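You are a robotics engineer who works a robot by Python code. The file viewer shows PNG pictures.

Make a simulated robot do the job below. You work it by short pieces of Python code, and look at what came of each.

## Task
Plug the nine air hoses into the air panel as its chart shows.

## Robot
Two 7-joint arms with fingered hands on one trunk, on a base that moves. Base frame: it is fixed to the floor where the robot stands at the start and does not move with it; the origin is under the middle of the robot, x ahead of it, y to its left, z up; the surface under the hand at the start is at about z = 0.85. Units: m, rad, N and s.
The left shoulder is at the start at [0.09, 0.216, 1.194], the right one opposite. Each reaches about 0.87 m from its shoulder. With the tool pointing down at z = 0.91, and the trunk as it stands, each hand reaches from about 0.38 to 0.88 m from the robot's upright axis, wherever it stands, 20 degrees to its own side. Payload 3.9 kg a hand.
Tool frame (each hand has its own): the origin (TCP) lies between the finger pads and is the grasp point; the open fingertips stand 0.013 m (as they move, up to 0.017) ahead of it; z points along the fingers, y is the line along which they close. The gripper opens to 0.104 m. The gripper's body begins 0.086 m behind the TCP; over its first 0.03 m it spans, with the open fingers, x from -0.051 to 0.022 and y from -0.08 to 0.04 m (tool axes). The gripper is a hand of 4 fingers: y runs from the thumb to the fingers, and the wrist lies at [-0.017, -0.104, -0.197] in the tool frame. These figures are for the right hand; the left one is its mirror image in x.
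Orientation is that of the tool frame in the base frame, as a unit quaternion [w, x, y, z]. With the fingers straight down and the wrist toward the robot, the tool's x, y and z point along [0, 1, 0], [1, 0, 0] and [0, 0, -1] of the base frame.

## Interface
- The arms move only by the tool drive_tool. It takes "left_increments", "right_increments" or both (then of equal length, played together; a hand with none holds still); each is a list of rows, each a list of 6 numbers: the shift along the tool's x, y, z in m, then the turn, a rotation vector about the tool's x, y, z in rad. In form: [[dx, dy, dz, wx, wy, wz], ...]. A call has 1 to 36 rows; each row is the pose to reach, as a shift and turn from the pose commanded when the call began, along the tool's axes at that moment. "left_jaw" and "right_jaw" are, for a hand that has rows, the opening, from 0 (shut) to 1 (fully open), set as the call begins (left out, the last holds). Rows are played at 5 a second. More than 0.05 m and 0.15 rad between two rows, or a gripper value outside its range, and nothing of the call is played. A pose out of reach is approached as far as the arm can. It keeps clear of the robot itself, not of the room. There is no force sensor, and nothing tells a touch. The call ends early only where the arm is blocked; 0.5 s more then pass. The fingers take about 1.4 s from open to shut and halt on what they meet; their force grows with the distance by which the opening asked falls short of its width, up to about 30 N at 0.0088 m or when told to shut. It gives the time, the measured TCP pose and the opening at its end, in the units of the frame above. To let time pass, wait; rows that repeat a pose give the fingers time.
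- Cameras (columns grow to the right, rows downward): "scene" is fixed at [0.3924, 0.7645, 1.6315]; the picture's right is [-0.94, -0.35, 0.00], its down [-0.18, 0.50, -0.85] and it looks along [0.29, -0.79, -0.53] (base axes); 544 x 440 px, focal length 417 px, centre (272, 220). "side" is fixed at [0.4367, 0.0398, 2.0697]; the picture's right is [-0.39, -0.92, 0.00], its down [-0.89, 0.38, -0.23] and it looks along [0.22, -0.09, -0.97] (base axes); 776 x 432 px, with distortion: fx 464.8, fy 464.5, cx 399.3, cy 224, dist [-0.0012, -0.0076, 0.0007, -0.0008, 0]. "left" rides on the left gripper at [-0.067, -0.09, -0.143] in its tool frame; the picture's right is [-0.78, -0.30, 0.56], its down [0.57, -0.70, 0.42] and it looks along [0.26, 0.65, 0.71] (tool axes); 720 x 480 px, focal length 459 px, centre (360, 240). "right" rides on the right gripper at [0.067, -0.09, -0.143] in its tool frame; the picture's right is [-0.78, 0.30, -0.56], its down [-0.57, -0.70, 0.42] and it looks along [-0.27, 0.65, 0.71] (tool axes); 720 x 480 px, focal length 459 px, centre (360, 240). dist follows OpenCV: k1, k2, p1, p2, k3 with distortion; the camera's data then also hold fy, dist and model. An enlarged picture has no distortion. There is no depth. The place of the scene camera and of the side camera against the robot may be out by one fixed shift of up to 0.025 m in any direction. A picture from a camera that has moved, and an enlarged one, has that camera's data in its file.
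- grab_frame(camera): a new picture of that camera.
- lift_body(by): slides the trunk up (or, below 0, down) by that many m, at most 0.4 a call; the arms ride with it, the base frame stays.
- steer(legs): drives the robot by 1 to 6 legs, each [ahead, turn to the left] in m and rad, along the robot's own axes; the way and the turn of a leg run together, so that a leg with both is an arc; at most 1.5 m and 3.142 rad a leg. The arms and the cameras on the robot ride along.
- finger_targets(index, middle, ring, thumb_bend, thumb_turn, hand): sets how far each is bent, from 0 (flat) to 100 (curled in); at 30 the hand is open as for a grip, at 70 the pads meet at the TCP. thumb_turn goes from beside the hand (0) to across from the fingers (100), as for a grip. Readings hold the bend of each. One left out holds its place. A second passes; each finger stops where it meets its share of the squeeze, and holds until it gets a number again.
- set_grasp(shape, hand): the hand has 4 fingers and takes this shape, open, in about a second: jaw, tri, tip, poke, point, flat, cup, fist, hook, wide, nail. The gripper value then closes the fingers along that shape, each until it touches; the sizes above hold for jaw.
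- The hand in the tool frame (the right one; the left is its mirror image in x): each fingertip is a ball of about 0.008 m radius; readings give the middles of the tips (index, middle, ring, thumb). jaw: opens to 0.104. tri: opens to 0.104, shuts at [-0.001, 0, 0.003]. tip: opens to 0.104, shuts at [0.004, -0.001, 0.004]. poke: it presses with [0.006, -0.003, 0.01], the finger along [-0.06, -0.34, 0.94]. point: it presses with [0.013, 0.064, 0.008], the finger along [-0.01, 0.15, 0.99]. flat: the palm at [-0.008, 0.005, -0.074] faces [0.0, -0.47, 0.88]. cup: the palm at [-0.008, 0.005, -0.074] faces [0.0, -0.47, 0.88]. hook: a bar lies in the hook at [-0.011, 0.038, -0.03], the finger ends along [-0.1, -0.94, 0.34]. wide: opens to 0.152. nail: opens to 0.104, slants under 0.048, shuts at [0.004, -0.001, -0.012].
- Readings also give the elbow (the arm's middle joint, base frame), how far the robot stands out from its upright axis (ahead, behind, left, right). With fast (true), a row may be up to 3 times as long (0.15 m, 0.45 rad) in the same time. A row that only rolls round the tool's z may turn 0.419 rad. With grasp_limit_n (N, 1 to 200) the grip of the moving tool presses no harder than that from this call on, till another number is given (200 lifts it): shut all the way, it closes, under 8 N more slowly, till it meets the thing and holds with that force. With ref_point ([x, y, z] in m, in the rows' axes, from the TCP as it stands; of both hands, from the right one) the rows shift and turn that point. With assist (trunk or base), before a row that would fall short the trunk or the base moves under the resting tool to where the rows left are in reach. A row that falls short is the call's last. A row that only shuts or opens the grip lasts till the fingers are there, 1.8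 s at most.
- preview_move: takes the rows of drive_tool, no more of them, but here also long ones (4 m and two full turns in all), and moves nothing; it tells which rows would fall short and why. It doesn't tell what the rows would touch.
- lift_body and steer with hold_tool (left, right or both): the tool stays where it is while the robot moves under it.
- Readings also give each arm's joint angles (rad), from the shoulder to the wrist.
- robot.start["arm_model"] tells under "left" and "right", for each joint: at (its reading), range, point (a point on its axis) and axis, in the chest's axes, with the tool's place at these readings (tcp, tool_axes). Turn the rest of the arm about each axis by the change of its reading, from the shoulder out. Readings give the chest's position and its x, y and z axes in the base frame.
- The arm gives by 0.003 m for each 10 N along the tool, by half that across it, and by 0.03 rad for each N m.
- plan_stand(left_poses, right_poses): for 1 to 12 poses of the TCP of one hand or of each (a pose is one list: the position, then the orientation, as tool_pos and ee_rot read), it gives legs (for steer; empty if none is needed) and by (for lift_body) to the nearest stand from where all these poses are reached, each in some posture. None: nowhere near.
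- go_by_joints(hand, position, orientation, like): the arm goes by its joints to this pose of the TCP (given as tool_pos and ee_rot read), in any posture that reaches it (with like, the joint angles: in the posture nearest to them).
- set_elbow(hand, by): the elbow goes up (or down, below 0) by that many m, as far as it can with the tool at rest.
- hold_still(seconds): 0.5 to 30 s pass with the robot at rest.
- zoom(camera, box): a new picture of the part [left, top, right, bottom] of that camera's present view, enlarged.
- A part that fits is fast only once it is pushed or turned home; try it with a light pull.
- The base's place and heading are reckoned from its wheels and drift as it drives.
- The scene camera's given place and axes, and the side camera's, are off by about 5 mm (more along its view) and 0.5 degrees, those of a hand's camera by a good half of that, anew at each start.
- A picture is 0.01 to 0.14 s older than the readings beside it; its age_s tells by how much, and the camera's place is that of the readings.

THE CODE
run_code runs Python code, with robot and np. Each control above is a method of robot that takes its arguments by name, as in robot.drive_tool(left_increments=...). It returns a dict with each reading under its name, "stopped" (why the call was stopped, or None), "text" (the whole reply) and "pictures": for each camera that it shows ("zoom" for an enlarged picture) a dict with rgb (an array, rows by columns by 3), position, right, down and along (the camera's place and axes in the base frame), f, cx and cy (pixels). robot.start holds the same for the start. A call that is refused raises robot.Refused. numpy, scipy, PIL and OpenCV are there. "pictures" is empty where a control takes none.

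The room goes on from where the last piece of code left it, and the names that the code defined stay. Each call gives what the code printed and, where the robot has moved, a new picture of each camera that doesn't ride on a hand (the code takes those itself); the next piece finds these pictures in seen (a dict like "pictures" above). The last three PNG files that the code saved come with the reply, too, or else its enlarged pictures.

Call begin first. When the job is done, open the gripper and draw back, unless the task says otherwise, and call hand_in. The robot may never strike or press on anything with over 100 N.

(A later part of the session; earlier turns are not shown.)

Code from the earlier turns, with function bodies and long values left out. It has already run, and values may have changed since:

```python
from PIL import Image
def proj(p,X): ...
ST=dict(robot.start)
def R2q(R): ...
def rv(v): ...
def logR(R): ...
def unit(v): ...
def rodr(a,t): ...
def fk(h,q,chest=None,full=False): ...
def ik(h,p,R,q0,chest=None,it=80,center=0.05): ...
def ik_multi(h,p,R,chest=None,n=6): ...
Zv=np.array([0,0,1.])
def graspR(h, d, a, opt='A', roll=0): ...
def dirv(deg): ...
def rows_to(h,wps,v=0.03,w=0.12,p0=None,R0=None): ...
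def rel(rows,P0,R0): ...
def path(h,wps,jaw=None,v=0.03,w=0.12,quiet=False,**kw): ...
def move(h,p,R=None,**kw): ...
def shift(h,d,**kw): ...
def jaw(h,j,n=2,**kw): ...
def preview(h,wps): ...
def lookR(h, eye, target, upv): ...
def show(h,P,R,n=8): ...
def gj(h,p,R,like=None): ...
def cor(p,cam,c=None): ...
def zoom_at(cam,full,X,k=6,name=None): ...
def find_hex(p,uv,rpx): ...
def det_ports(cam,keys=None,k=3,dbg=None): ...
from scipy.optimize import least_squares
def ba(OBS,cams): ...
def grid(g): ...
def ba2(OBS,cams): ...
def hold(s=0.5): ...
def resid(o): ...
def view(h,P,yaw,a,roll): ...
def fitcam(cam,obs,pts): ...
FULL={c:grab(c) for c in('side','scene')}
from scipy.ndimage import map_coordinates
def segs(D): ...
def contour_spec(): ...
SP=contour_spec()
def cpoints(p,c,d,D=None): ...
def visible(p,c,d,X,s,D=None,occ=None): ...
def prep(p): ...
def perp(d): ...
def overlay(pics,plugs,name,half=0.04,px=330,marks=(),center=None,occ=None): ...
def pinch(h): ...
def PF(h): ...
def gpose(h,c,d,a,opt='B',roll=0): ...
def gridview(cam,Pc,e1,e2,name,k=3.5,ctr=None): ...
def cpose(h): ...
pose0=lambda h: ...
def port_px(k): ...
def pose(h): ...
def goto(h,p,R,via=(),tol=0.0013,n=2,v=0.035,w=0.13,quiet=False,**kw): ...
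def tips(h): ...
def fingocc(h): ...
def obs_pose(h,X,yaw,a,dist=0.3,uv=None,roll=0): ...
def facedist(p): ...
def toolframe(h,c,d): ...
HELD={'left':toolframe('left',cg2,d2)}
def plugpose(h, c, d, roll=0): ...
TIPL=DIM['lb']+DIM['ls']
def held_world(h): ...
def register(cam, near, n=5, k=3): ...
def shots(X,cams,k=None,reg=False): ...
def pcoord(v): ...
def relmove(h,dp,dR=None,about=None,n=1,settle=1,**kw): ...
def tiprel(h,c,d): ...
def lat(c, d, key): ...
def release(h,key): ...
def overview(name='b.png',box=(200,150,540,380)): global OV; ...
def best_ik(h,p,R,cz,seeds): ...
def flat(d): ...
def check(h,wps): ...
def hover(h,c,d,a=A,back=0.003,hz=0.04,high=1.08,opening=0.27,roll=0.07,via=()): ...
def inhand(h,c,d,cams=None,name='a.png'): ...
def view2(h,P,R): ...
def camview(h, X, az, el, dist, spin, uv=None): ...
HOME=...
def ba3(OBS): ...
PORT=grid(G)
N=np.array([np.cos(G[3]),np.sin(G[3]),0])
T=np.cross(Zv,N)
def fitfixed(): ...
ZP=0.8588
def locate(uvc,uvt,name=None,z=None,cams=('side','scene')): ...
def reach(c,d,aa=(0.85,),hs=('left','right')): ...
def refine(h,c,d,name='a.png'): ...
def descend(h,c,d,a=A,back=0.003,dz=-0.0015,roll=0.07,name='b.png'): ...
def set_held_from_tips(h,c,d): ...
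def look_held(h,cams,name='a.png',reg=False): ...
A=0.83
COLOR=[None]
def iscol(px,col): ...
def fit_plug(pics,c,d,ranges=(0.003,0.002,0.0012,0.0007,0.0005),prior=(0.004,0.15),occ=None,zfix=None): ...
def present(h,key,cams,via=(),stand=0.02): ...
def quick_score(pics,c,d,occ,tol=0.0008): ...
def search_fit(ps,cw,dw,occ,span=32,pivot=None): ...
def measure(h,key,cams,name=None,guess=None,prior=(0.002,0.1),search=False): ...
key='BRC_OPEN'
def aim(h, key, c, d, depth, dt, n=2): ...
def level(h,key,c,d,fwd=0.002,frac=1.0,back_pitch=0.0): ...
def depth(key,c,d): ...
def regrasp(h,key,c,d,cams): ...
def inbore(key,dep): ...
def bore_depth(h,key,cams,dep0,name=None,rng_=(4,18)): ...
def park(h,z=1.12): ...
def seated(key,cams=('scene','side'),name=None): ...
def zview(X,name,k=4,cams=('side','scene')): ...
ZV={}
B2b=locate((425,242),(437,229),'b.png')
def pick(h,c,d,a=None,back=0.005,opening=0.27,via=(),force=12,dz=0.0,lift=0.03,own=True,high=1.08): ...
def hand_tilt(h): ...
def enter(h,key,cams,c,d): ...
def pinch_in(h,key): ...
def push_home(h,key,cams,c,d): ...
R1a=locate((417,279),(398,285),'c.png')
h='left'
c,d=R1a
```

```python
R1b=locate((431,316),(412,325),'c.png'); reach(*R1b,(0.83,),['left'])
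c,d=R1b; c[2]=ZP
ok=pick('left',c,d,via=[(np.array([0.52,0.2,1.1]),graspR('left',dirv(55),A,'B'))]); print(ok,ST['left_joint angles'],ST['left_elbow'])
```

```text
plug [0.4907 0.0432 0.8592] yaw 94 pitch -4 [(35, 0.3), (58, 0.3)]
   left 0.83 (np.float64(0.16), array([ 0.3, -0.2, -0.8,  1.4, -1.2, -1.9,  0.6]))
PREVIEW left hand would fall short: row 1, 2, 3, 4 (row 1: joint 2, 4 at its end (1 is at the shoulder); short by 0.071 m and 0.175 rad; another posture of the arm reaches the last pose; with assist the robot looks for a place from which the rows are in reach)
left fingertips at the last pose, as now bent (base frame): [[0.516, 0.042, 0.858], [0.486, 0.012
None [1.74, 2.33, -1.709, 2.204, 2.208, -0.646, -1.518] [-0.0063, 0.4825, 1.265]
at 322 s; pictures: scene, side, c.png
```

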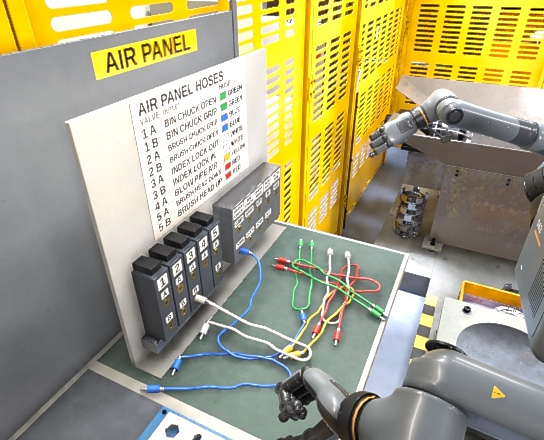

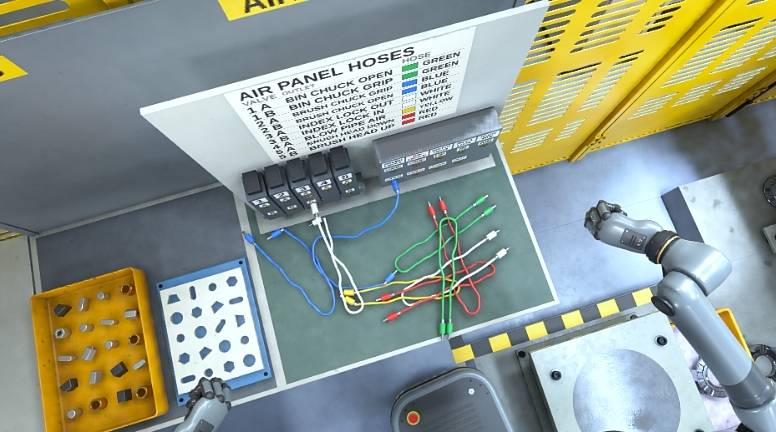

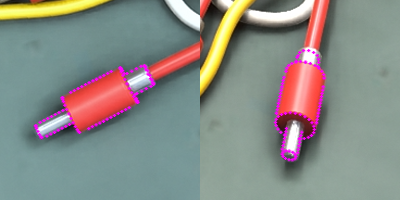

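```python
h='left'
for via,high in (([(np.array([0.62,0.2,1.08]),graspR(h,dirv(40),A,'B'))],1.0),([(np.array([0.62,0.2,1.08]),graspR(h,dirv(40),A,'B')),(np.array([0.57,0.05,1.02]),graspR(h,dirv(85),A,'B'))],0.95)):
    p,R=gpose(h,c,flat(d),A); print(preview(h,via+[(np.r_[p[:2],high],R),(p,R)])[:300])
Image.new('RGB',(8,8)).save('a.png')
```

```text
every row is in reach
left fingertips at the last pose, as now bent (base frame): [[0.516, 0.047, 0.858], [0.485, 0.017, 0.9], [0.477, 0.023, 0.918], [0.471, 0.042, 0.855]]
every row is in reach
left fingertips at the last pose, as now bent (base frame): [[0.516, 0.047, 0.858], [0.485, 0.017, 0.9], [0.477, 0.023, 0.918], [0.471, 0.042, 0.855]]
at 322 s; pictures: scene, side, a.png
```

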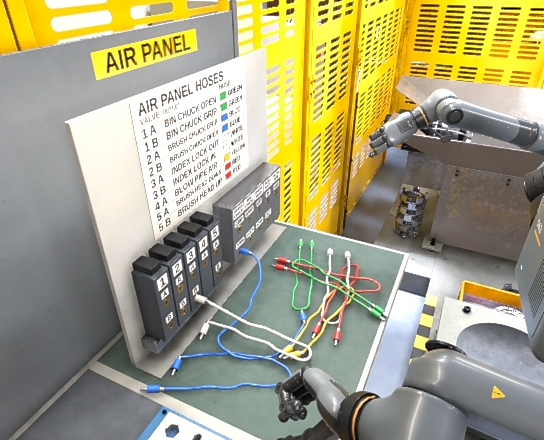

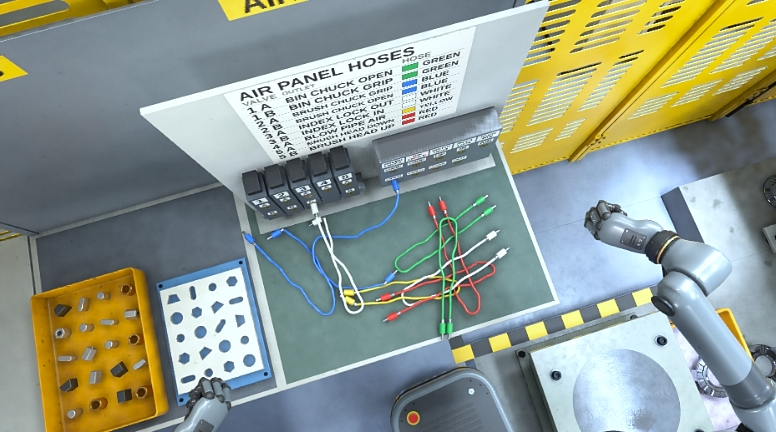

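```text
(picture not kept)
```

```python
ok=pick('left',c,d,via=[(np.array([0.62,0.2,1.08]),graspR(h,dirv(40),A,'B')),(np.array([0.57,0.05,1.02]),graspR(h,dirv(85),A,'B'))],high=0.96); print(ok,ST['left_joint angles'],ST['left_elbow'])
```

```text
own cam: shift [-0.5  0.  -0.2] dyaw 5.9 [(41, 0.0)]
index [ -5.2 -17.5   7.2] thumb [-5.3 17.2  4.9] middle [-32.    9.5  49.6]
index [ -5.6 -14.1  -0.2] thumb [-2.8 11.5  2.9] middle [-38.3   8.2  49.6]
held: shift [ 0.7  0.1 -0.9] turn 2.0 [(31, 0.3), (24, 0.2), (30, 0.2)] 0.0067
index [ -4.6 -12.4   0.6] thumb [-5.4 14.7  1.5] middle [-42.4   7.3  50.1]
True [1.862, 0.195, -2.066, 1.805, 1.295, -1.817, 2.0] [0.3686, 0.142, 1.2546]
at 337 s; pictures: scene, side, a.png, b.png
```

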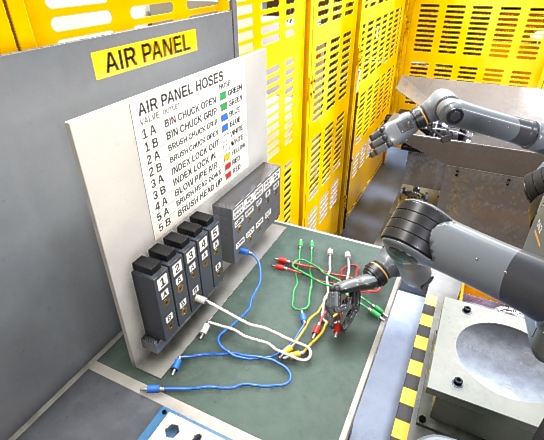

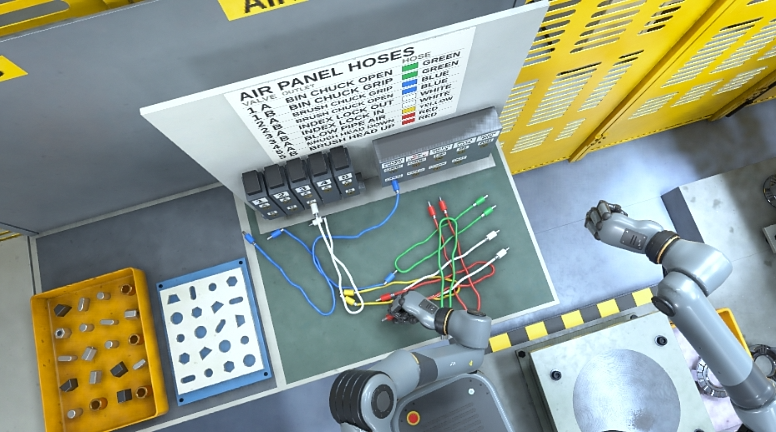

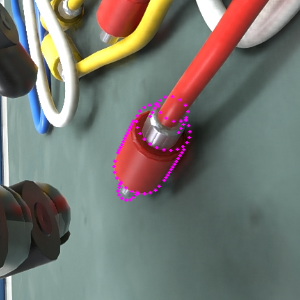

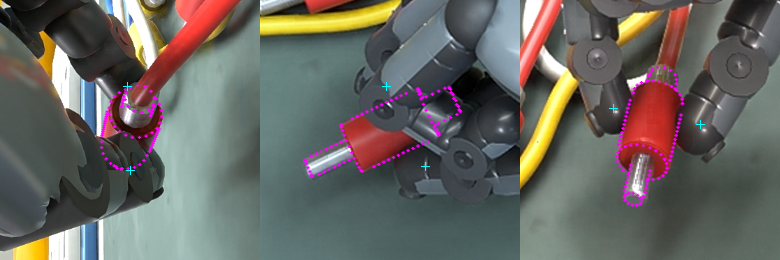

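```python
h='left'; key='5B'; CAMS=['left','scene','side']
c1,d1=look_held(h,CAMS,'b.png'); HELD[h]=toolframe(h,c1,d1)
def present(h,key,cams,via=(),stand=0.025):
    wps=list(via)+[plugpose(h,PORT[key]-N*(TIPL+0.06),N),plugpose(h,PORT[key]-N*(TIPL+stand),N)]
    if not check(h,wps+[plugpose(h,PORT[key]-N*(TIPL-0.02),N)]): return None
    goto(h,*wps[-1],via=wps[:-1],v=0.02,w=0.1,n=1,quiet=True)
    c,d=measure(h,key,cams,'a.png',search=True); tiprel(h,c,d); return c,d
r=present(h,key,CAMS,via=[plugpose(h,np.array([0.53,0.03,0.96]),dirv(75)),plugpose(h,np.array([0.64,0.02,0.97]),dirv(30))]); print(ST['left_joint angles'])
overview()
```

```text
held: shift [ 0.7  0.2 -0.7] turn 2.1 [(31, 0.4), (32, 0.2), (24, 0.3)] 0.0067
index [ -4.6 -12.4   0.5] thumb [-5.3 14.7  1.4] middle [-42.1   7.4  50.2]
5B tip [-25.9  -1.1   7. ] ang [ 0.4 10.6] dev [-0.8 -0.1  2.3] [(32, 0.3), (30, 0.1), (15, 0.1)] w 0.0092 S
index [ -4.2 -12.6  -0.7] thumb [-5.  14.1 -0.3] middle [-31.6   7.8  54.8]
[1.068, 0.745, -1.182, 1.148, -0.909, 0.251, 1.29]
at 343 s; pictures: scene, side, a.png, b.png
```

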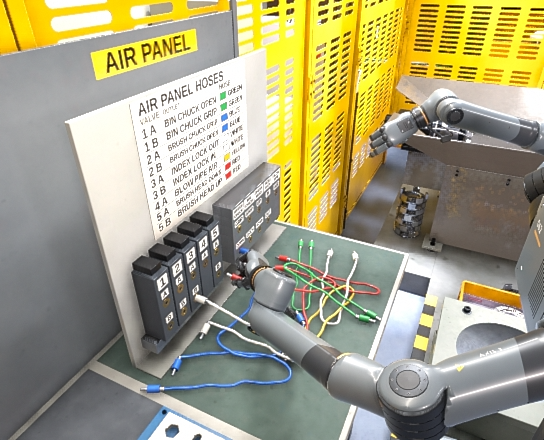

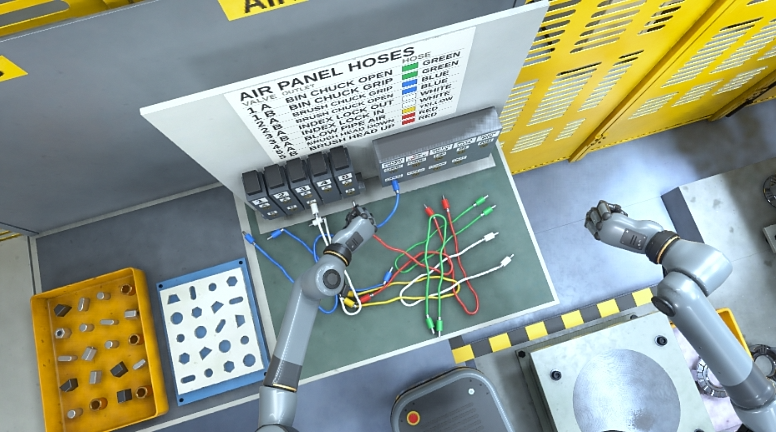

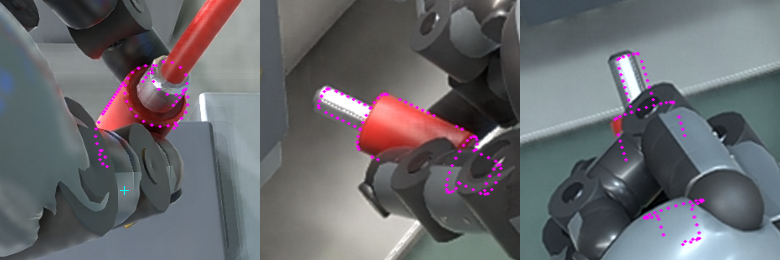

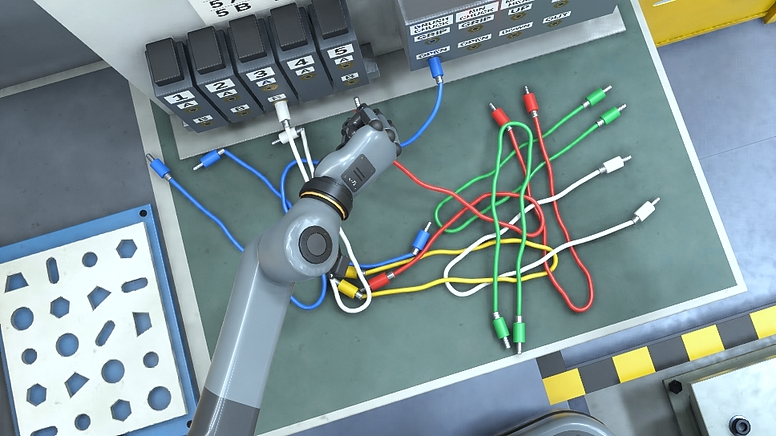

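```python
from scipy.ndimage import maximum_filter1d
def fit_plug(pics,c,d,ranges=(0.003,0.002,0.0015,0.001,0.0006),prior=(0.004,0.15),occ=None,zfix=None):
    c0=np.array(c,float); d0=unit(d); c=c0.copy(); d=d0.copy(); col=COLOR[0]; npi=len(pics); sh=np.zeros((npi,2)); body=SP[:,0]==1; side=SP[:,1]==0
    sig=np.array([0.00035 if p.get('cam') in FULL else (0.0004 if p.get('nreg',0)>=2 else 0.0009) for p in pics])*(1 if npi>1 else 0.01)
    for rg in ranges:
        M=[]
        for ip,p in enumerate(pics):
            img=prep(p); H,W=img.shape[:2]; X,tan,s,rad=cpoints(p,c,d); vis=visible(p,c,d,X,s,None,occ)
            mpp=((c-p['position'])@p['along'])/p['f']
            uv=proj(p,X); tt=proj(p,X+tan*1e-4)-uv; ln=np.linalg.norm(tt,axis=1); tt/=ln[:,None]+1e-9; nn=np.c_[-tt[:,1],tt[:,0]]
            out=proj(p,X+rad*1e-4)-uv; nn*=np.where((out*nn).sum(1)<0,-1,1)[:,None]; uv=uv+sh[ip]/mpp
            n=max(3,int(rg/mpp*2)); kk=max(2,int(round(0.0003/mpp*2))); k2=3*kk; offs=np.arange(-n-k2,n+k2+1)*0.5
            vis&=(uv[:,0]>3)&(uv[:,0]<W-3)&(uv[:,1]>3)&(uv[:,1]<H-3)
            prof=0
            for k in(-1,0,1):
                Q=uv[:,None,:]+nn[:,None,:]*offs[None,:,None]+k*tt[:,None,:]*0.0004/mpp-0.5
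                prof=prof+np.stack([map_coordinates(img[...,ch],[Q[...,1],Q[...,0]],order=1,mode='nearest') for ch in range(3)],-1)/3
            L=2*n+1; df=prof[:,k2+kk:k2+kk+L]-prof[:,k2-kk:k2-kk+L]; mu=df.mean(2); g=np.sqrt(mu**2*1.5+4*((df-mu[...,None])**2).sum(2)); of=offs[k2:k2+L]
            lm=np.zeros_like(g,bool); lm[:,1:-1]=(g[:,1:-1]>=g[:,:-2])&(g[:,1:-1]>g[:,2:])
            if col:
                ci=iscol(prof[:,:L],col); co=iscol(prof[:,2*k2:2*k2+L],col)
                lm&=np.where(body[:,None],np.where(side[:,None],ci&(~co if col!='white' else (mu<0)),ci|co),True)
            sc=np.sqrt(np.minimum(g,np.where(body,150,40)[:,None]))*np.exp(-0.5*(of*mpp/rg)**2)*lm
            for si in(0,2):   # thin metal parts: both outlines must shift together
                i1=np.where((SP[:,0]==si)&side&(SP[:,3]<0))[0]; i2=i1+1; both=vis[i1]&vis[i2]
                if both.sum()>=2:
                    Gm=maximum_filter1d(np.minimum(g,30)*lm,2*kk+1,axis=1); pr=np.sqrt(Gm[i1[both]]*Gm[i2[both]][:,::-1]).mean(0)*np.exp(-0.5*(of*mpp/(rg*2))**2)
                    o=of[np.convolve(pr,np.ones(kk+1),'same').argmax()]
                    sc[i1]*=np.exp(-0.5*((of-o)*mpp/0.0005)**2)>0.3; sc[i2]*=np.exp(-0.5*((of+o)*mpp/0.0005)**2)>0.3
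            j=sc.argmax(1); gm=g[np.arange(len(j)),j]
            ok=vis&(gm>8)&(sc.max(1)>0)
            M.append((p,ok,uv+nn*of[j][:,None],nn,mpp,np.clip(gm/30,0.3,1)*np.where(body|side,1,0.7)))
        a,b=perp(d)
        def un(x): return c+x[:3],unit(d+(a*x[3]+b*x[4])*50),sh+x[5:].reshape(-1,2)
        def res(x):
            cc,dd,ss=un(x); r=[]
            for ip,(p,ok,tg,nn,mpp,w) in enumerate(M):
                e=(((proj(p,cpoints(p,cc,dd)[0])+ss[ip]/mpp-tg)*nn).sum(1)*mpp/(rg/4))[ok]; r.append(np.sign(e)*np.sqrt(np.log1p(e**2))*w[ok]*0.6)
            r+=[(cc-c0)/prior[0],(dd-d0)/prior[1],(ss/sig[:,None]).ravel()]
            if zfix is not None: r+=[[(cc[2]-zfix)/0.0006,dd[2]/0.04]]
            return np.concatenate(r)
        s=least_squares(res,np.zeros(5+2*npi),x_scale=0.001,max_nfev=8,ftol=1e-3)
        c,d,sh=un(s.x)
    q=[]
    for ip,(p,ok,tg,nn,mpp,w) in enumerate(M):
        e=((proj(p,cpoints(p,c,d)[0])+sh[ip]/mpp-tg)*nn).sum(1)*mpp; q.append((int((ok&(np.abs(e)<0.00025)).sum()),round(float(np.linalg.norm(sh[ip]))*1000,1)))
    return c,d,q
c,d=measure(h,key,CAMS,'b.png',guess=r)
r=enter(h,key,CAMS,c,d)
```

```text
5B tip [-26.5   1.3   9.4] ang [ 3.5 13.9] dev [-0.3  0.9  0.8] [(30, 0.5), (35, 0.1), (13, 0.1)] w 0.0092 
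5B tip [-8.9  0.1  0.7] ang [-1.6  2.7] dev [-0.8 -0.5  0.2] [(38, 0.2), (22, 0.2), (1, 0.0)] w 0.0089 
5B tip [-2.2  0.5  0.9] ang [-2.1  3. ] dev [ 0.2 -0.5 -0.4] [(40, 0.4), (22, 0.1), (3, 0.1)] w 0.009 
5B tip [ 2.3 -1.2 -1.8] ang [-3.6  1.6] dev [-0.   0.7  0. ] [(33, 0.1), (21, 0.0), (6, 0.0)] w 0.009 
5B tip [ 3.8  0.7 -0.1] ang [-0.7  0.4] dev [ 0.2  1.  -0.3] [(35, 0.2), (27, 0.1), (4, 0.1)] w 0.0068 
5B tip [ 6.6 -0.6 -0.2] ang [-1.9  2. ] dev [ 1.6  0.3 -1.1] [(37, 0.2), (23, 0.1), (2, 0.0)] w 0.0066 
index [ -3.5 -12.3  -3.5] thumb [-2.3 13.1 -0.8] middle [-33.5   8.2  51.6]
at 353 s; pictures: scene, side, b.png, a.png
```

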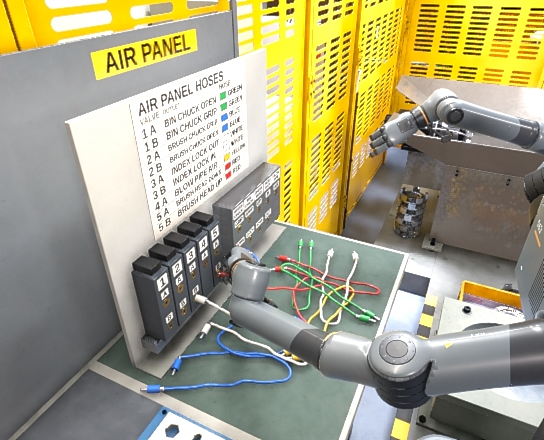

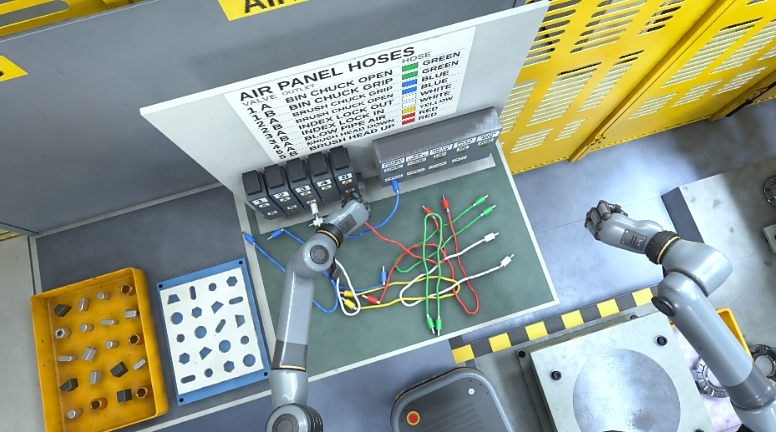

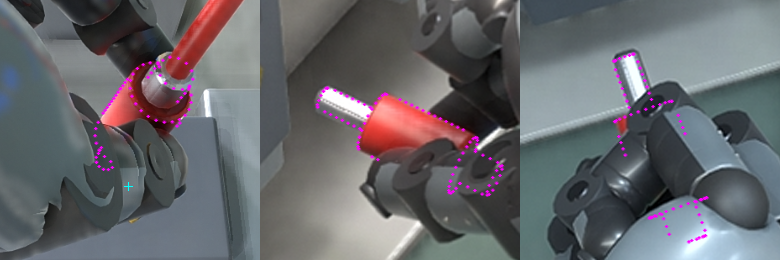

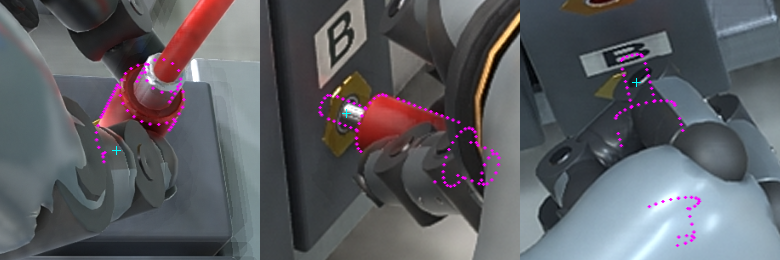

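```python
def finish(h,key,cams,r):
    ok=push_home(h,key,cams,*r); print('home',ok)
    if ok:
        release(h,key); park(h); seated(key,name='a.png'); overview('c.png')
    return ok
ok=finish(h,key,CAMS,r)
```

```text
5B tip [ 7.3 -1.9 -1.5] ang [-0.8  2.3] dev [ 0.8 -1.5 -2.6] [(46, 0.1), (29, 0.2), (10, 0.2)] w 0.0244 
index [ -4.5 -18.9  -0. ] thumb [-5.8 19.9 -3.5] middle [-33.8  11.1  40.2]
push [(19, np.float64(12.1), -0.0027), (21, np.float64(15.1), -0.0023), (23, np.float64(17.5), -0.0023)] under pull 14.2 0.0013 w 0.0125
5B tip [14.9  0.4  0.1] ang [0.5 0.1] dev [0.6 0.1 0. ] [(38, 0.3), (17, 0.1), (8, 0.0)] w 0.0125 
home True
left at [0.4991 0.4508 1.0968] err 3.4mm 0.009rad q [1.173, 2.313, -1.557, 2.023, -0.199, 0.543, 0.78]
5B seated? tip [14.4  0.3  0.6] ang [1.8 2.1] [(28, 0.1), (23, 0.1)]
at 370 s; pictures: scene, side, b.png, a.png, c.png
```

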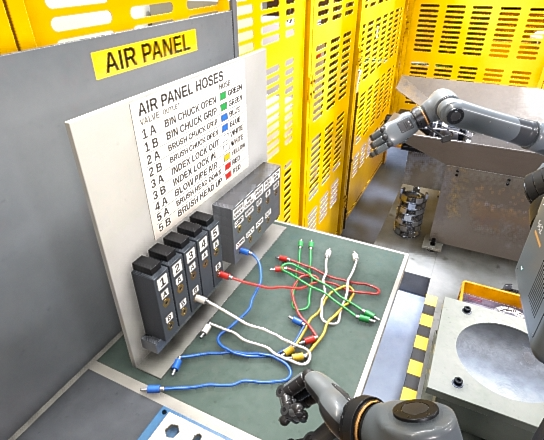

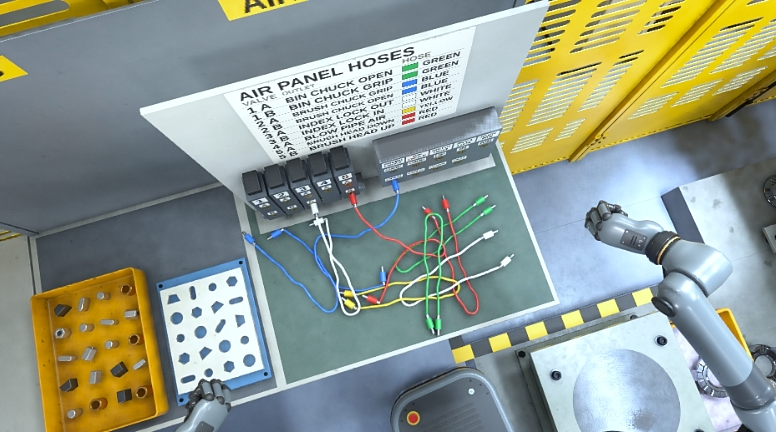

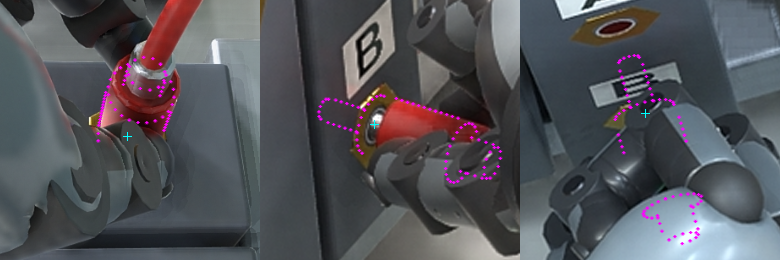

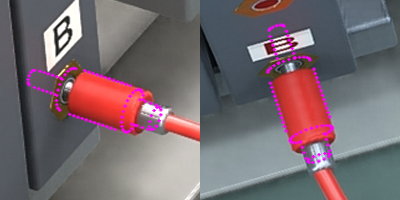

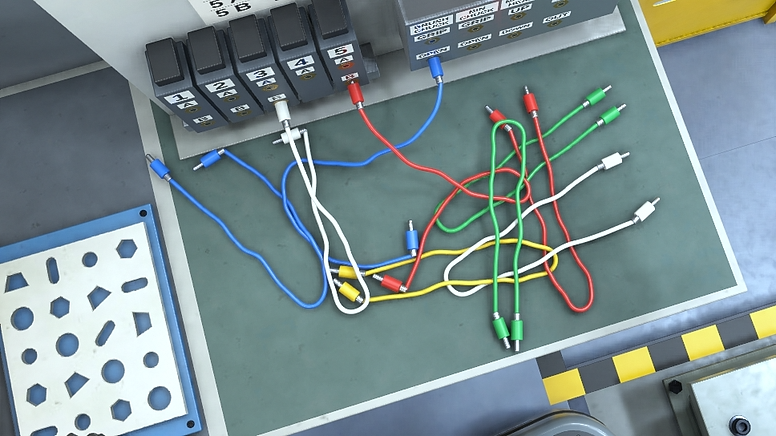

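```python
PCOL={'3B':'white','BRC_OPEN':'blue','5B':'red'}
def gap(key,cams=('scene','side'),col=None,name=None,ps=None,quiet=False):
    col=col or COLOR[0]; ps=ps or shots(PORT[key]-N*0.012,cams,reg=True); out=[]
    for p in ps:
        img=prep(p); v=p['position']-PORT[key]; e1=unit(v-N*(v@N)); e2=np.cross(N,e1); ss=np.arange(-0.004,0.016,0.0002); gs=[]
        for an in np.radians([-65,-50,-35,-20,0,20,35,50,65]):
            X=PORT[key]-N*ss[:,None]+0.0077*(np.cos(an)*e1+np.sin(an)*e2); uv=proj(p,X)-0.5
            px=np.stack([map_coordinates(img[...,ch],[uv[:,1],uv[:,0]],order=1,mode='nearest') for ch in range(3)],-1)
            m=iscol(px,col)
            if col=='yellow': m&=px[:,0]>0.8*np.percentile(px[:,0],90)
            run=np.convolve(m,np.ones(12),'valid')>=12
            if run.any(): gs.append(ss[run.argmax()]*1000)
        out.append(np.round(sorted(gs),1))
    if name: overlay(ps,[],name,px=220,center=PORT[key]-N*0.012,half=0.028)
    if not quiet: print(key,'gap',[(p['cam'],[float(x) for x in o]) for p,o in zip(ps,out)])
    return out
for k,nm in zip(PCOL,'abc'): gap(k,col=PCOL[k],name=nm+'.png')
```

```text
3B gap [('scene', [0.2, 0.2, 0.2, 0.2, 0.4, 0.6, 0.8, 1.4, 4.4]), ('side', [-4.0, -4.0, -4.0, -4.0, -0.2, -0.2, -0.2, 0.2, 0.4])]
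BRC_OPEN gap [('scene', [0.0, 0.2, 0.2, 0.2, 0.2, 0.4, 0.6, 0.8, 1.4]), ('side', [-0.4, -0.4, -0.2, -0.2, 0.0, 0.0, 0.0, 0.0, 0.0])]
5B gap [('scene', [3.6, 3.8, 4.4, 4.4, 4.4, 4.6, 4.6, 5.0, 5.0]), ('side', [3.8, 3.8, 4.0, 4.4, 4.4, 4.4, 4.6, 4.8, 5.0])]
at 370 s; pictures: a.png, b.png, c.png
```

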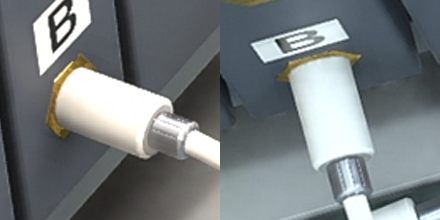

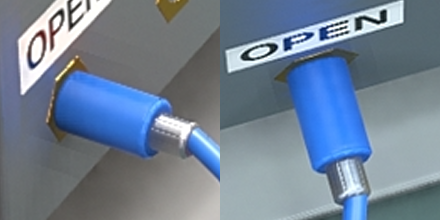

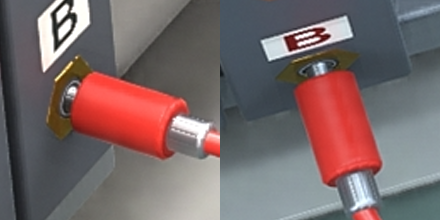

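```python
def gapmm(key,cams=('scene',),name=None,col=None):
    o=gap(key,cams,col=col,name=name,quiet=True); a=np.concatenate(o); a=a[a>-3.5]
    return float(np.percentile(a,35)) if len(a) else np.nan
h='left'; key='5B'; dep=0.0102
jaw(h,0.27,1)
p,R=gpose(h,inbore(key,dep)[0]-N*0.006-Zv*0.0015,N,0.87,'B',0)
goto(h,p+Zv*0.03-N*0.03,R,via=[(p+Zv*0.1-N*0.1,R)],quiet=True); goto(h,p,R,v=0.008,quiet=True); tiprel(h,*inbore(key,dep))
jaw(h,0.0,4,grasp_limit_n=16); tiprel(h,*inbore(key,dep)); cmd=dep
for i in range(7):
    st=0.004 if i==0 else 0.002
    relmove(h,N*st,n=2); cmd+=st; g=gapmm(key,name='a.png')
    print('cmd %.0f gap %.1f'%(cmd*1000,g),'pinch',np.round(pcoord(tips(h)[[0,3]].mean(0)-PORT[key])*1000,1),ST['chest position'][0],ST[h+'_gripper_width'])
    if g<0.5 or -pinch_in(h,key)*1000-g<13: break
```

```text
index [ -5.2 -20.5  -0.9] thumb [-7.2 23.2 -3.3] middle [-35.    8.7  40.1]
index [ -6.7 -13.5  -2.3] thumb [-4.8 14.4 -1.1] middle [-39.9   8.7  44.8]
cmd 14 gap 4.4 pinch [-22.9   0.1  -0.6] -0.0004 0.011
cmd 16 gap 4.4 pinch [-23.    0.8  -1.4] -0.0011 0.0114
cmd 18 gap -0.6 pinch [-18.5  -0.7  -0.5] -0.0009 0.0116
at 382 s; pictures: scene, side, a.png
```

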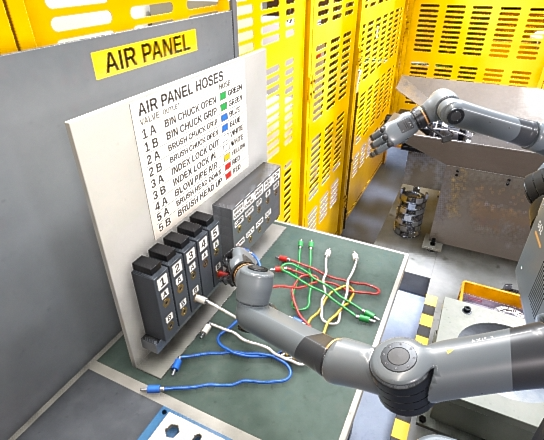

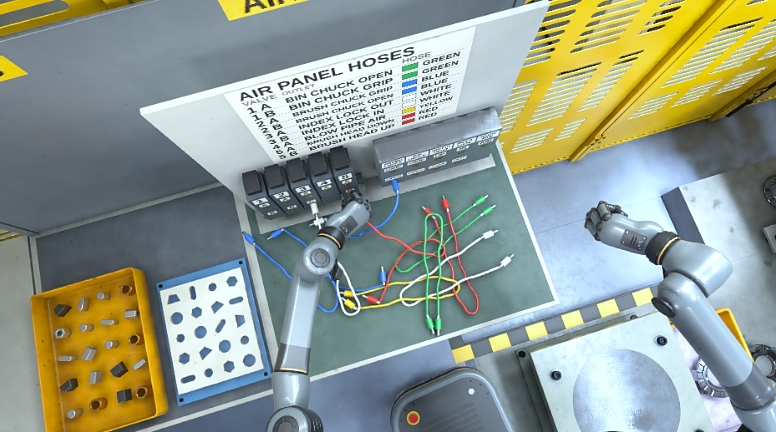

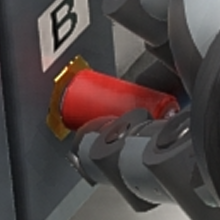

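```python
def pull_test(h,key,cmd,gcams):
    relmove(h,N*(0.0115-cmd),n=3); g=gapmm(key,gcams,name='b.png'); print('under pull: gap %.1f'%g,'pinch %.1f'%(pinch_in(h,key)*1000),ST['chest position'][0],ST[h+'_gripper_width'])
    relmove(h,N*0.0025,n=1); return g<1.3
def push_home(h,key,cams,c,d,gcams=('scene',),regrasp=True):
    dep=depth(key,c,d)
    if regrasp:
        jaw(h,0.22,3)
        goto(h,*gpose(h,inbore(key,dep)[0]-N*0.0065-Zv*0.0015,N,0.87,'B',0),v=0.005,w=0.06,n=2,quiet=True)
        g=gapmm(key,gcams,name='b.png'); print('let go: gap %.1f (fit %.1f)'%(g,14.5-dep*1000)); tiprel(h,*inbore(key,dep))
        if g>10.5: print('plug moved when let go'); return False
    jaw(h,0.0,4,grasp_limit_n=16); off=dep-pinch_in(h,key); cmd=dep
    relmove(h,N*(0.017-cmd),n=5); cmd=0.017; log=[]; done=0
    for i in range(7):
        dp=pinch_in(h,key)+off; g=gapmm(key,gcams,name='b.png'); log.append('cmd %d pinch %.1f gap %.1f ch %.4f'%(round(cmd*1000),dp*1000,g,ST['chest position'][0]))
        if g<0.8 and dp>0.012: done+=1
        if done>=2 or (done and cmd>0.0215) or cmd>0.0265 or dp>0.018: break
        relmove(h,N*0.002,n=2); cmd+=0.002
    print(' | '.join(log))
    if not done: print('NOT HOME'); relmove(h,N*(min(dp,0.0143)-cmd),n=3); return False
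    return pull_test(h,key,cmd,gcams)
def finish(h,key,cams,r,**kw):
    ok=push_home(h,key,cams,*r,**kw); print('home',ok)
    if ok: wrap(h,key)
    return ok
def wrap(h,key):
    PCOL[key]=COLOR[0]; release(h,key); park(h); o=gap(key,name='a.png',quiet=True); print(key,'final gap',[float(np.median(x)) if len(x) else None for x in o]); overview('c.png')
relmove(h,N*0.003,n=2); cmd+=0.003; print(gapmm(key))
if pull_test(h,key,cmd,('scene',)): wrap(h,key)
```

```text
-1.6400000000000001
under pull: gap -1.6 pinch -19.2 0.0002 0.0112
5B final gap [-1.4, -1.2]
at 393 s; pictures: scene, side, b.png, a.png, c.png
```

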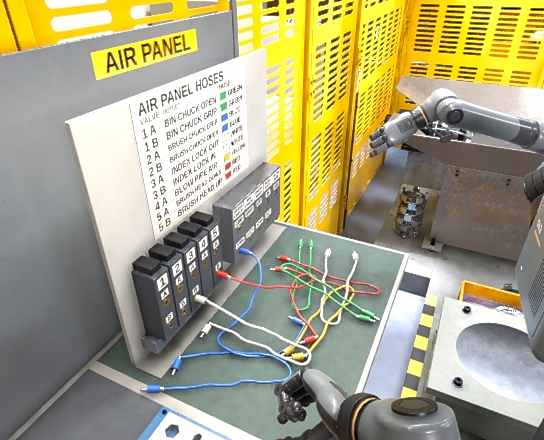

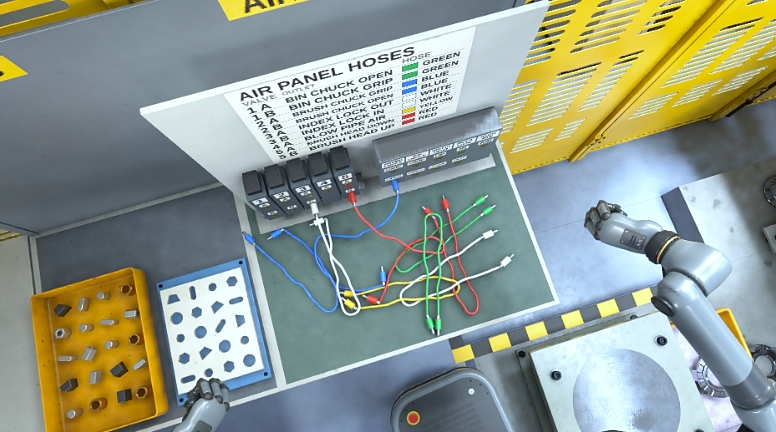

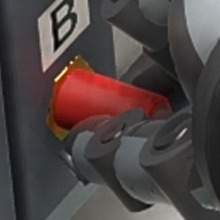

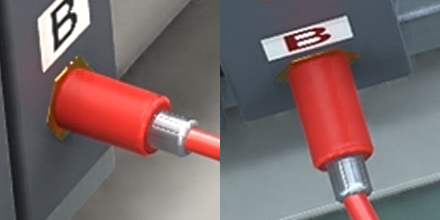

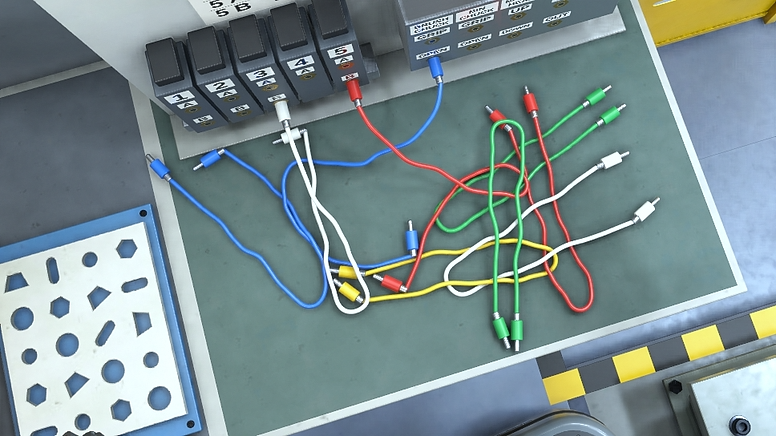

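```python
def pull_test(h,key,cmd,gcams):
    relmove(h,N*(0.0115-cmd),n=3); g=gapmm(key,gcams,name='b.png'); print('under pull: gap %.1f'%g,'pinch %.1f'%(pinch_in(h,key)*1000),ST['chest position'][0],ST[h+'_gripper_width'])
    if g<1.3 and g>-0.9:
        relmove(h,N*0.0085,n=3); relmove(h,-N*0.004,n=1)
    else: relmove(h,N*0.004,n=1)
    return g<1.3
COLOR[0]='red'; h='right'; key='DOWN'; CAMS=[h,'scene','side']
c,d=locate((531,103),(527,87),'c.png'); c[2]=min(c[2],0.8595)
ok=pick(h,c,d,via=[(np.array([0.62,-0.28,1.1]),graspR(h,dirv(-10),A,'B'))],high=1.0); print(ok,ST[h+'_joint angles'])
```

```text
plug [ 0.7104 -0.2081  0.8596] yaw -6 pitch -5 [(39, 0.1), (31, 0.1)]
own cam: shift [-0.9 -0.3 -0.7] dyaw -3.9 [(41, 0.0)]
index [-4.2 12.3  6.2] thumb [ -3.5 -16.    5.3] middle [-35.3  -9.6  51.5]
index [-6.1 12.9 -0.5] thumb [ -3.7 -13.2   3.4] middle [-39.7  -8.3  50.6]
held: shift [-0.1  0.7 -1.9] turn 7.2 [(23, 1.0), (18, 0.2), (30, 0.2)] 0.006
index [-4.6 12.4  1.2] thumb [ -3.4 -15.1   3.5] middle [-36.7  -8.5  54.5]
True [0.77, 1.141, -1.157, 1.644, 0.55, -0.054, -0.119]
at 406 s; pictures: scene, side, c.png, a.png, b.png
```

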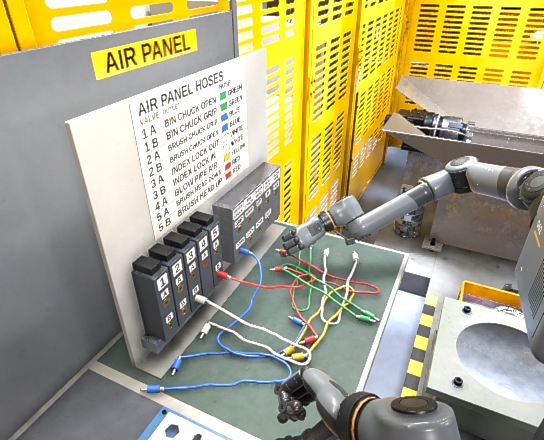

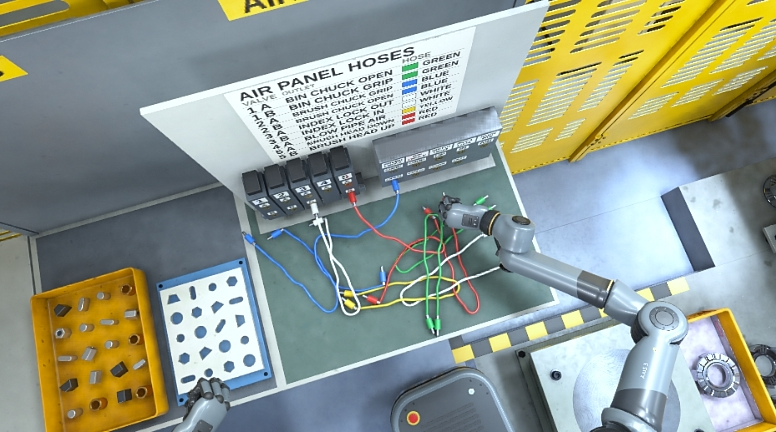

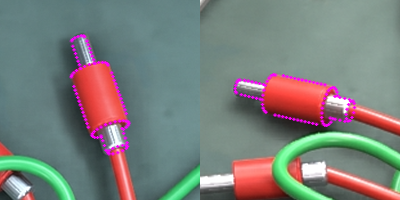

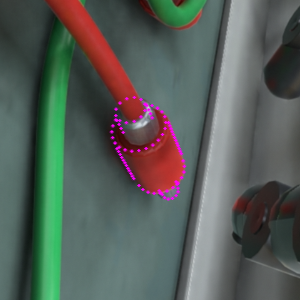

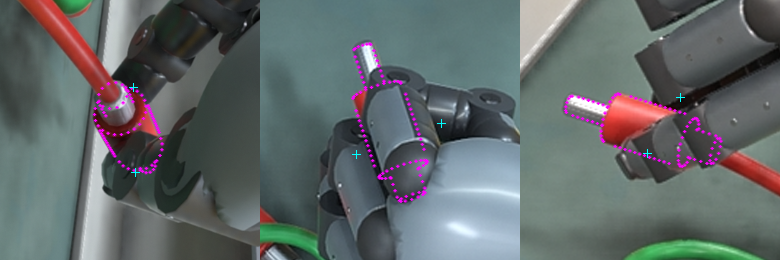

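```python
def upd_held(h):
    c1,d1=look_held(h,[h,'scene','side'],'b.png'); HELD[h]=toolframe(h,c1,d1)
upd_held(h)
r=present(h,key,CAMS,via=[(pose(h)[0]+Zv*0.04,pose(h)[1])])
if r: r=enter(h,key,CAMS,*r)
```

```text
held: shift [-0.2  0.6 -1.9] turn 6.6 [(30, 0.7), (29, 0.1), (17, 0.1)] 0.006
index [-4.4 12.6  1.1] thumb [ -3.5 -14.9   3.4] middle [-37.2  -8.1  54.1]
DOWN tip [-25.8   3.6   7.3] ang [ 2.9 15. ] dev [0.3 0.4 0.9] [(25, 0.3), (29, 0.2), (14, 0.2)] w 0.0073 S
index [-4.9 12.8  1.1] thumb [ -3.4 -14.4   2.9] middle [-22.8  -6.3  60.4]
DOWN tip [-7.8 -0.6  3.1] ang [-0.4 16.2] dev [-0.2 -0.1 -0.5] [(26, 0.5), (26, 0.1), (6, 0.2)] w 0.009 S
DOWN tip [-3.3  0.4  0.6] ang [ 1.8 16.4] dev [-0.2 -0.2  0.4] [(34, 0.4), (23, 0.1), (8, 0.1)] w 0.0089 
DOWN tip [1.4 0.4 0.1] ang [ 3.1 17. ] dev [ 0.  -0.1 -1.4] [(22, 1.2), (31, 0.2), (10, 0.1)] w 0.0074 
DOWN tip [ 4.3  0.9 -1.2] ang [4.7 5.9] dev [ 0.7 -0.9 -0.8] [(22, 0.4), (16, 0.1), (5, 0.1)] w 0.0059 
DOWN tip [ 5.4 -2.  -2.7] ang [-1.7 -3.4] dev [-0.4 -1.2 -1.1] [(14, 0.3), (13, 0.0), (2, 0.0)] w 0.0059 
tip off the port
at 419 s; pictures: scene, side, b.png, a.png
```

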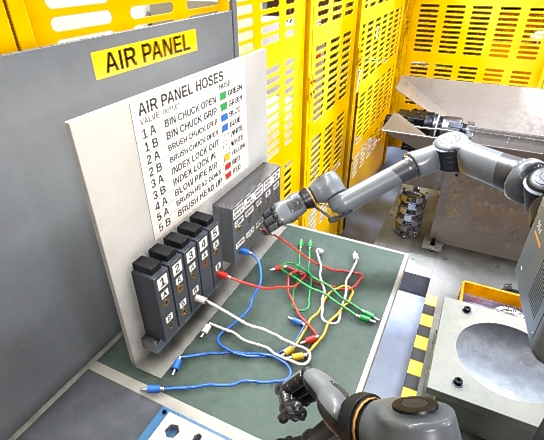

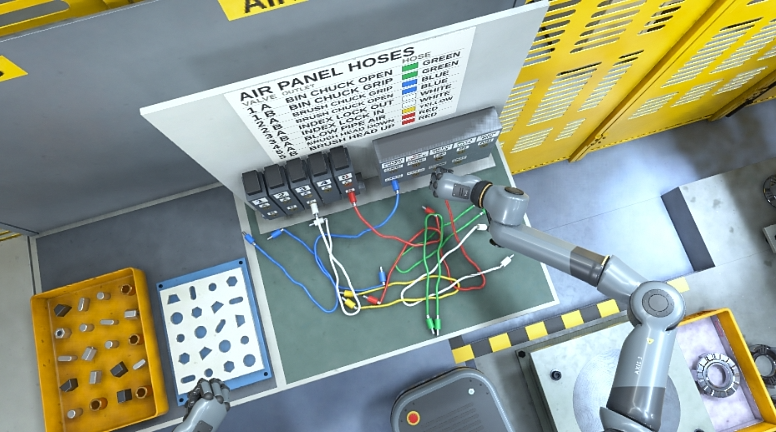

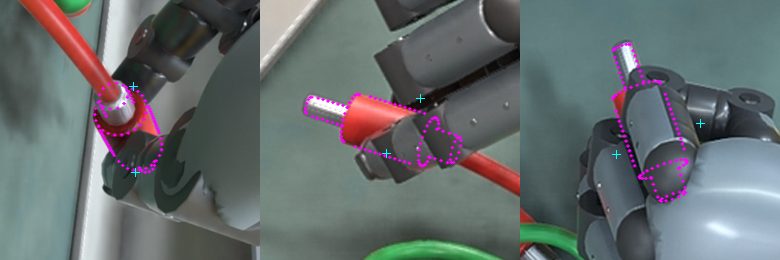

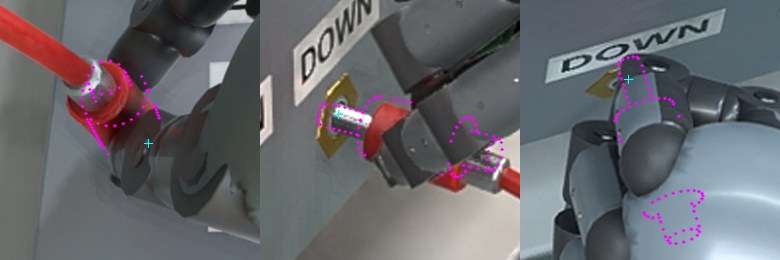

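```python
def in_funnel_fit(h,key,cams,name='a.png'):
    ps=shots(PORT[key]-N*0.02,cams,reg=True); occ=fingocc(h); cand=[]
    for dep in(0.001,0.003,0.005,0.007):
        for i in np.arange(-12,13,4):
            for j in np.arange(-6,27,4):
                d=unit(N+T*np.tan(np.radians(i))+Zv*np.tan(np.radians(j))); c=PORT[key]+N*min(dep,0.002)+d*(max(0,dep-0.002)-TIPL)
                cand.append((quick_score(ps,c,d,occ),c,d))
    cand.sort(key=lambda x:-x[0]); starts=[]
    for s,c,d in cand:
        if all(d@d2<np.cos(np.radians(5)) or abs((c-c2)@N)>0.003 for c2,d2 in starts): starts.append((c,d))
        if len(starts)>=4: break
    res=[]
    for c,d in starts:
        c1,d1,q=fit_plug(ps,c,d,occ=occ,prior=(0.0015,0.08)); res.append((sum(a for a,b in q)-3*sum(b**2 for a,b in q),c1,d1,q))
    res.sort(key=lambda x:-x[0]); c,d,q=res[0][1:]
    print(key,'funnel fit: tip',np.round(pcoord(c+d*TIPL-PORT[key])*1000,1),'ang',np.round(np.degrees(pcoord(d)[1:]),1),q,'w',ST[h+'_gripper_width'],'tilt %.2f'%hand_tilt(h),'ch',ST['chest position'][0]); tiprel(h,c,d)
    overlay(ps,[(c,d)],name,px=280,marks=[PORT[key]],center=c+d*0.008,half=0.033,occ=occ); return c,d
c,d=in_funnel_fit(h,key,CAMS); print(ST['right_fingertips'])
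z=shots(PORT[key]+Zv*0.03-N*0.03,['scene'],k=6); overlay(z,[],'b.png',center=PORT[key]+Zv*0.025-N*0.02,half=0.07,px=400)
```

```text
DOWN funnel fit: tip [2.9 1.9 0.2] ang [3.9 4.7] [(30, 0.7), (22, 0.0), (5, 0.2)] w 0.0059 tilt 0.77 ch -0.0004
index [-1.1 10.5  6. ] thumb [ -0.9 -13.    9.1] middle [-29.7  -3.7  60.5]
[[0.0068, 0.0088, 0.0031], [-0.0112, -0.002, -0.0565], [-0.0298, -0.0042, -0.0638], [-0.0037, -0.0124, 0.0018]]
at 419 s; pictures: a.png, b.png
```

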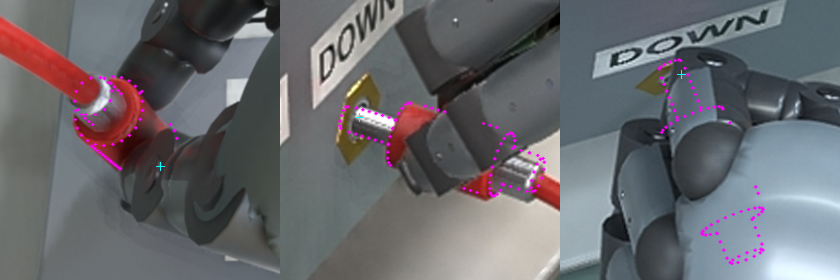

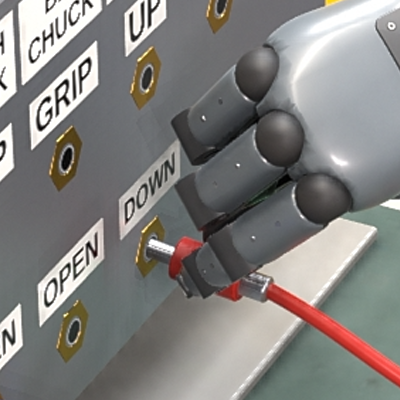

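```python
jaw(h,0.22,3)
c,d=in_funnel_fit(h,key,CAMS)
```

```text
DOWN funnel fit: tip [ 1.2  0.4 -0.1] ang [ 0.5 13.8] [(43, 0.7), (26, 0.1), (1, 0.2)] w 0.0223 tilt 0.78 ch 0.001
index [ 6.  20.9  9.6] thumb [  1.  -18.8   8. ] middle [-10.3  -5.9  58.4]
at 421 s; pictures: scene, side, a.png
```

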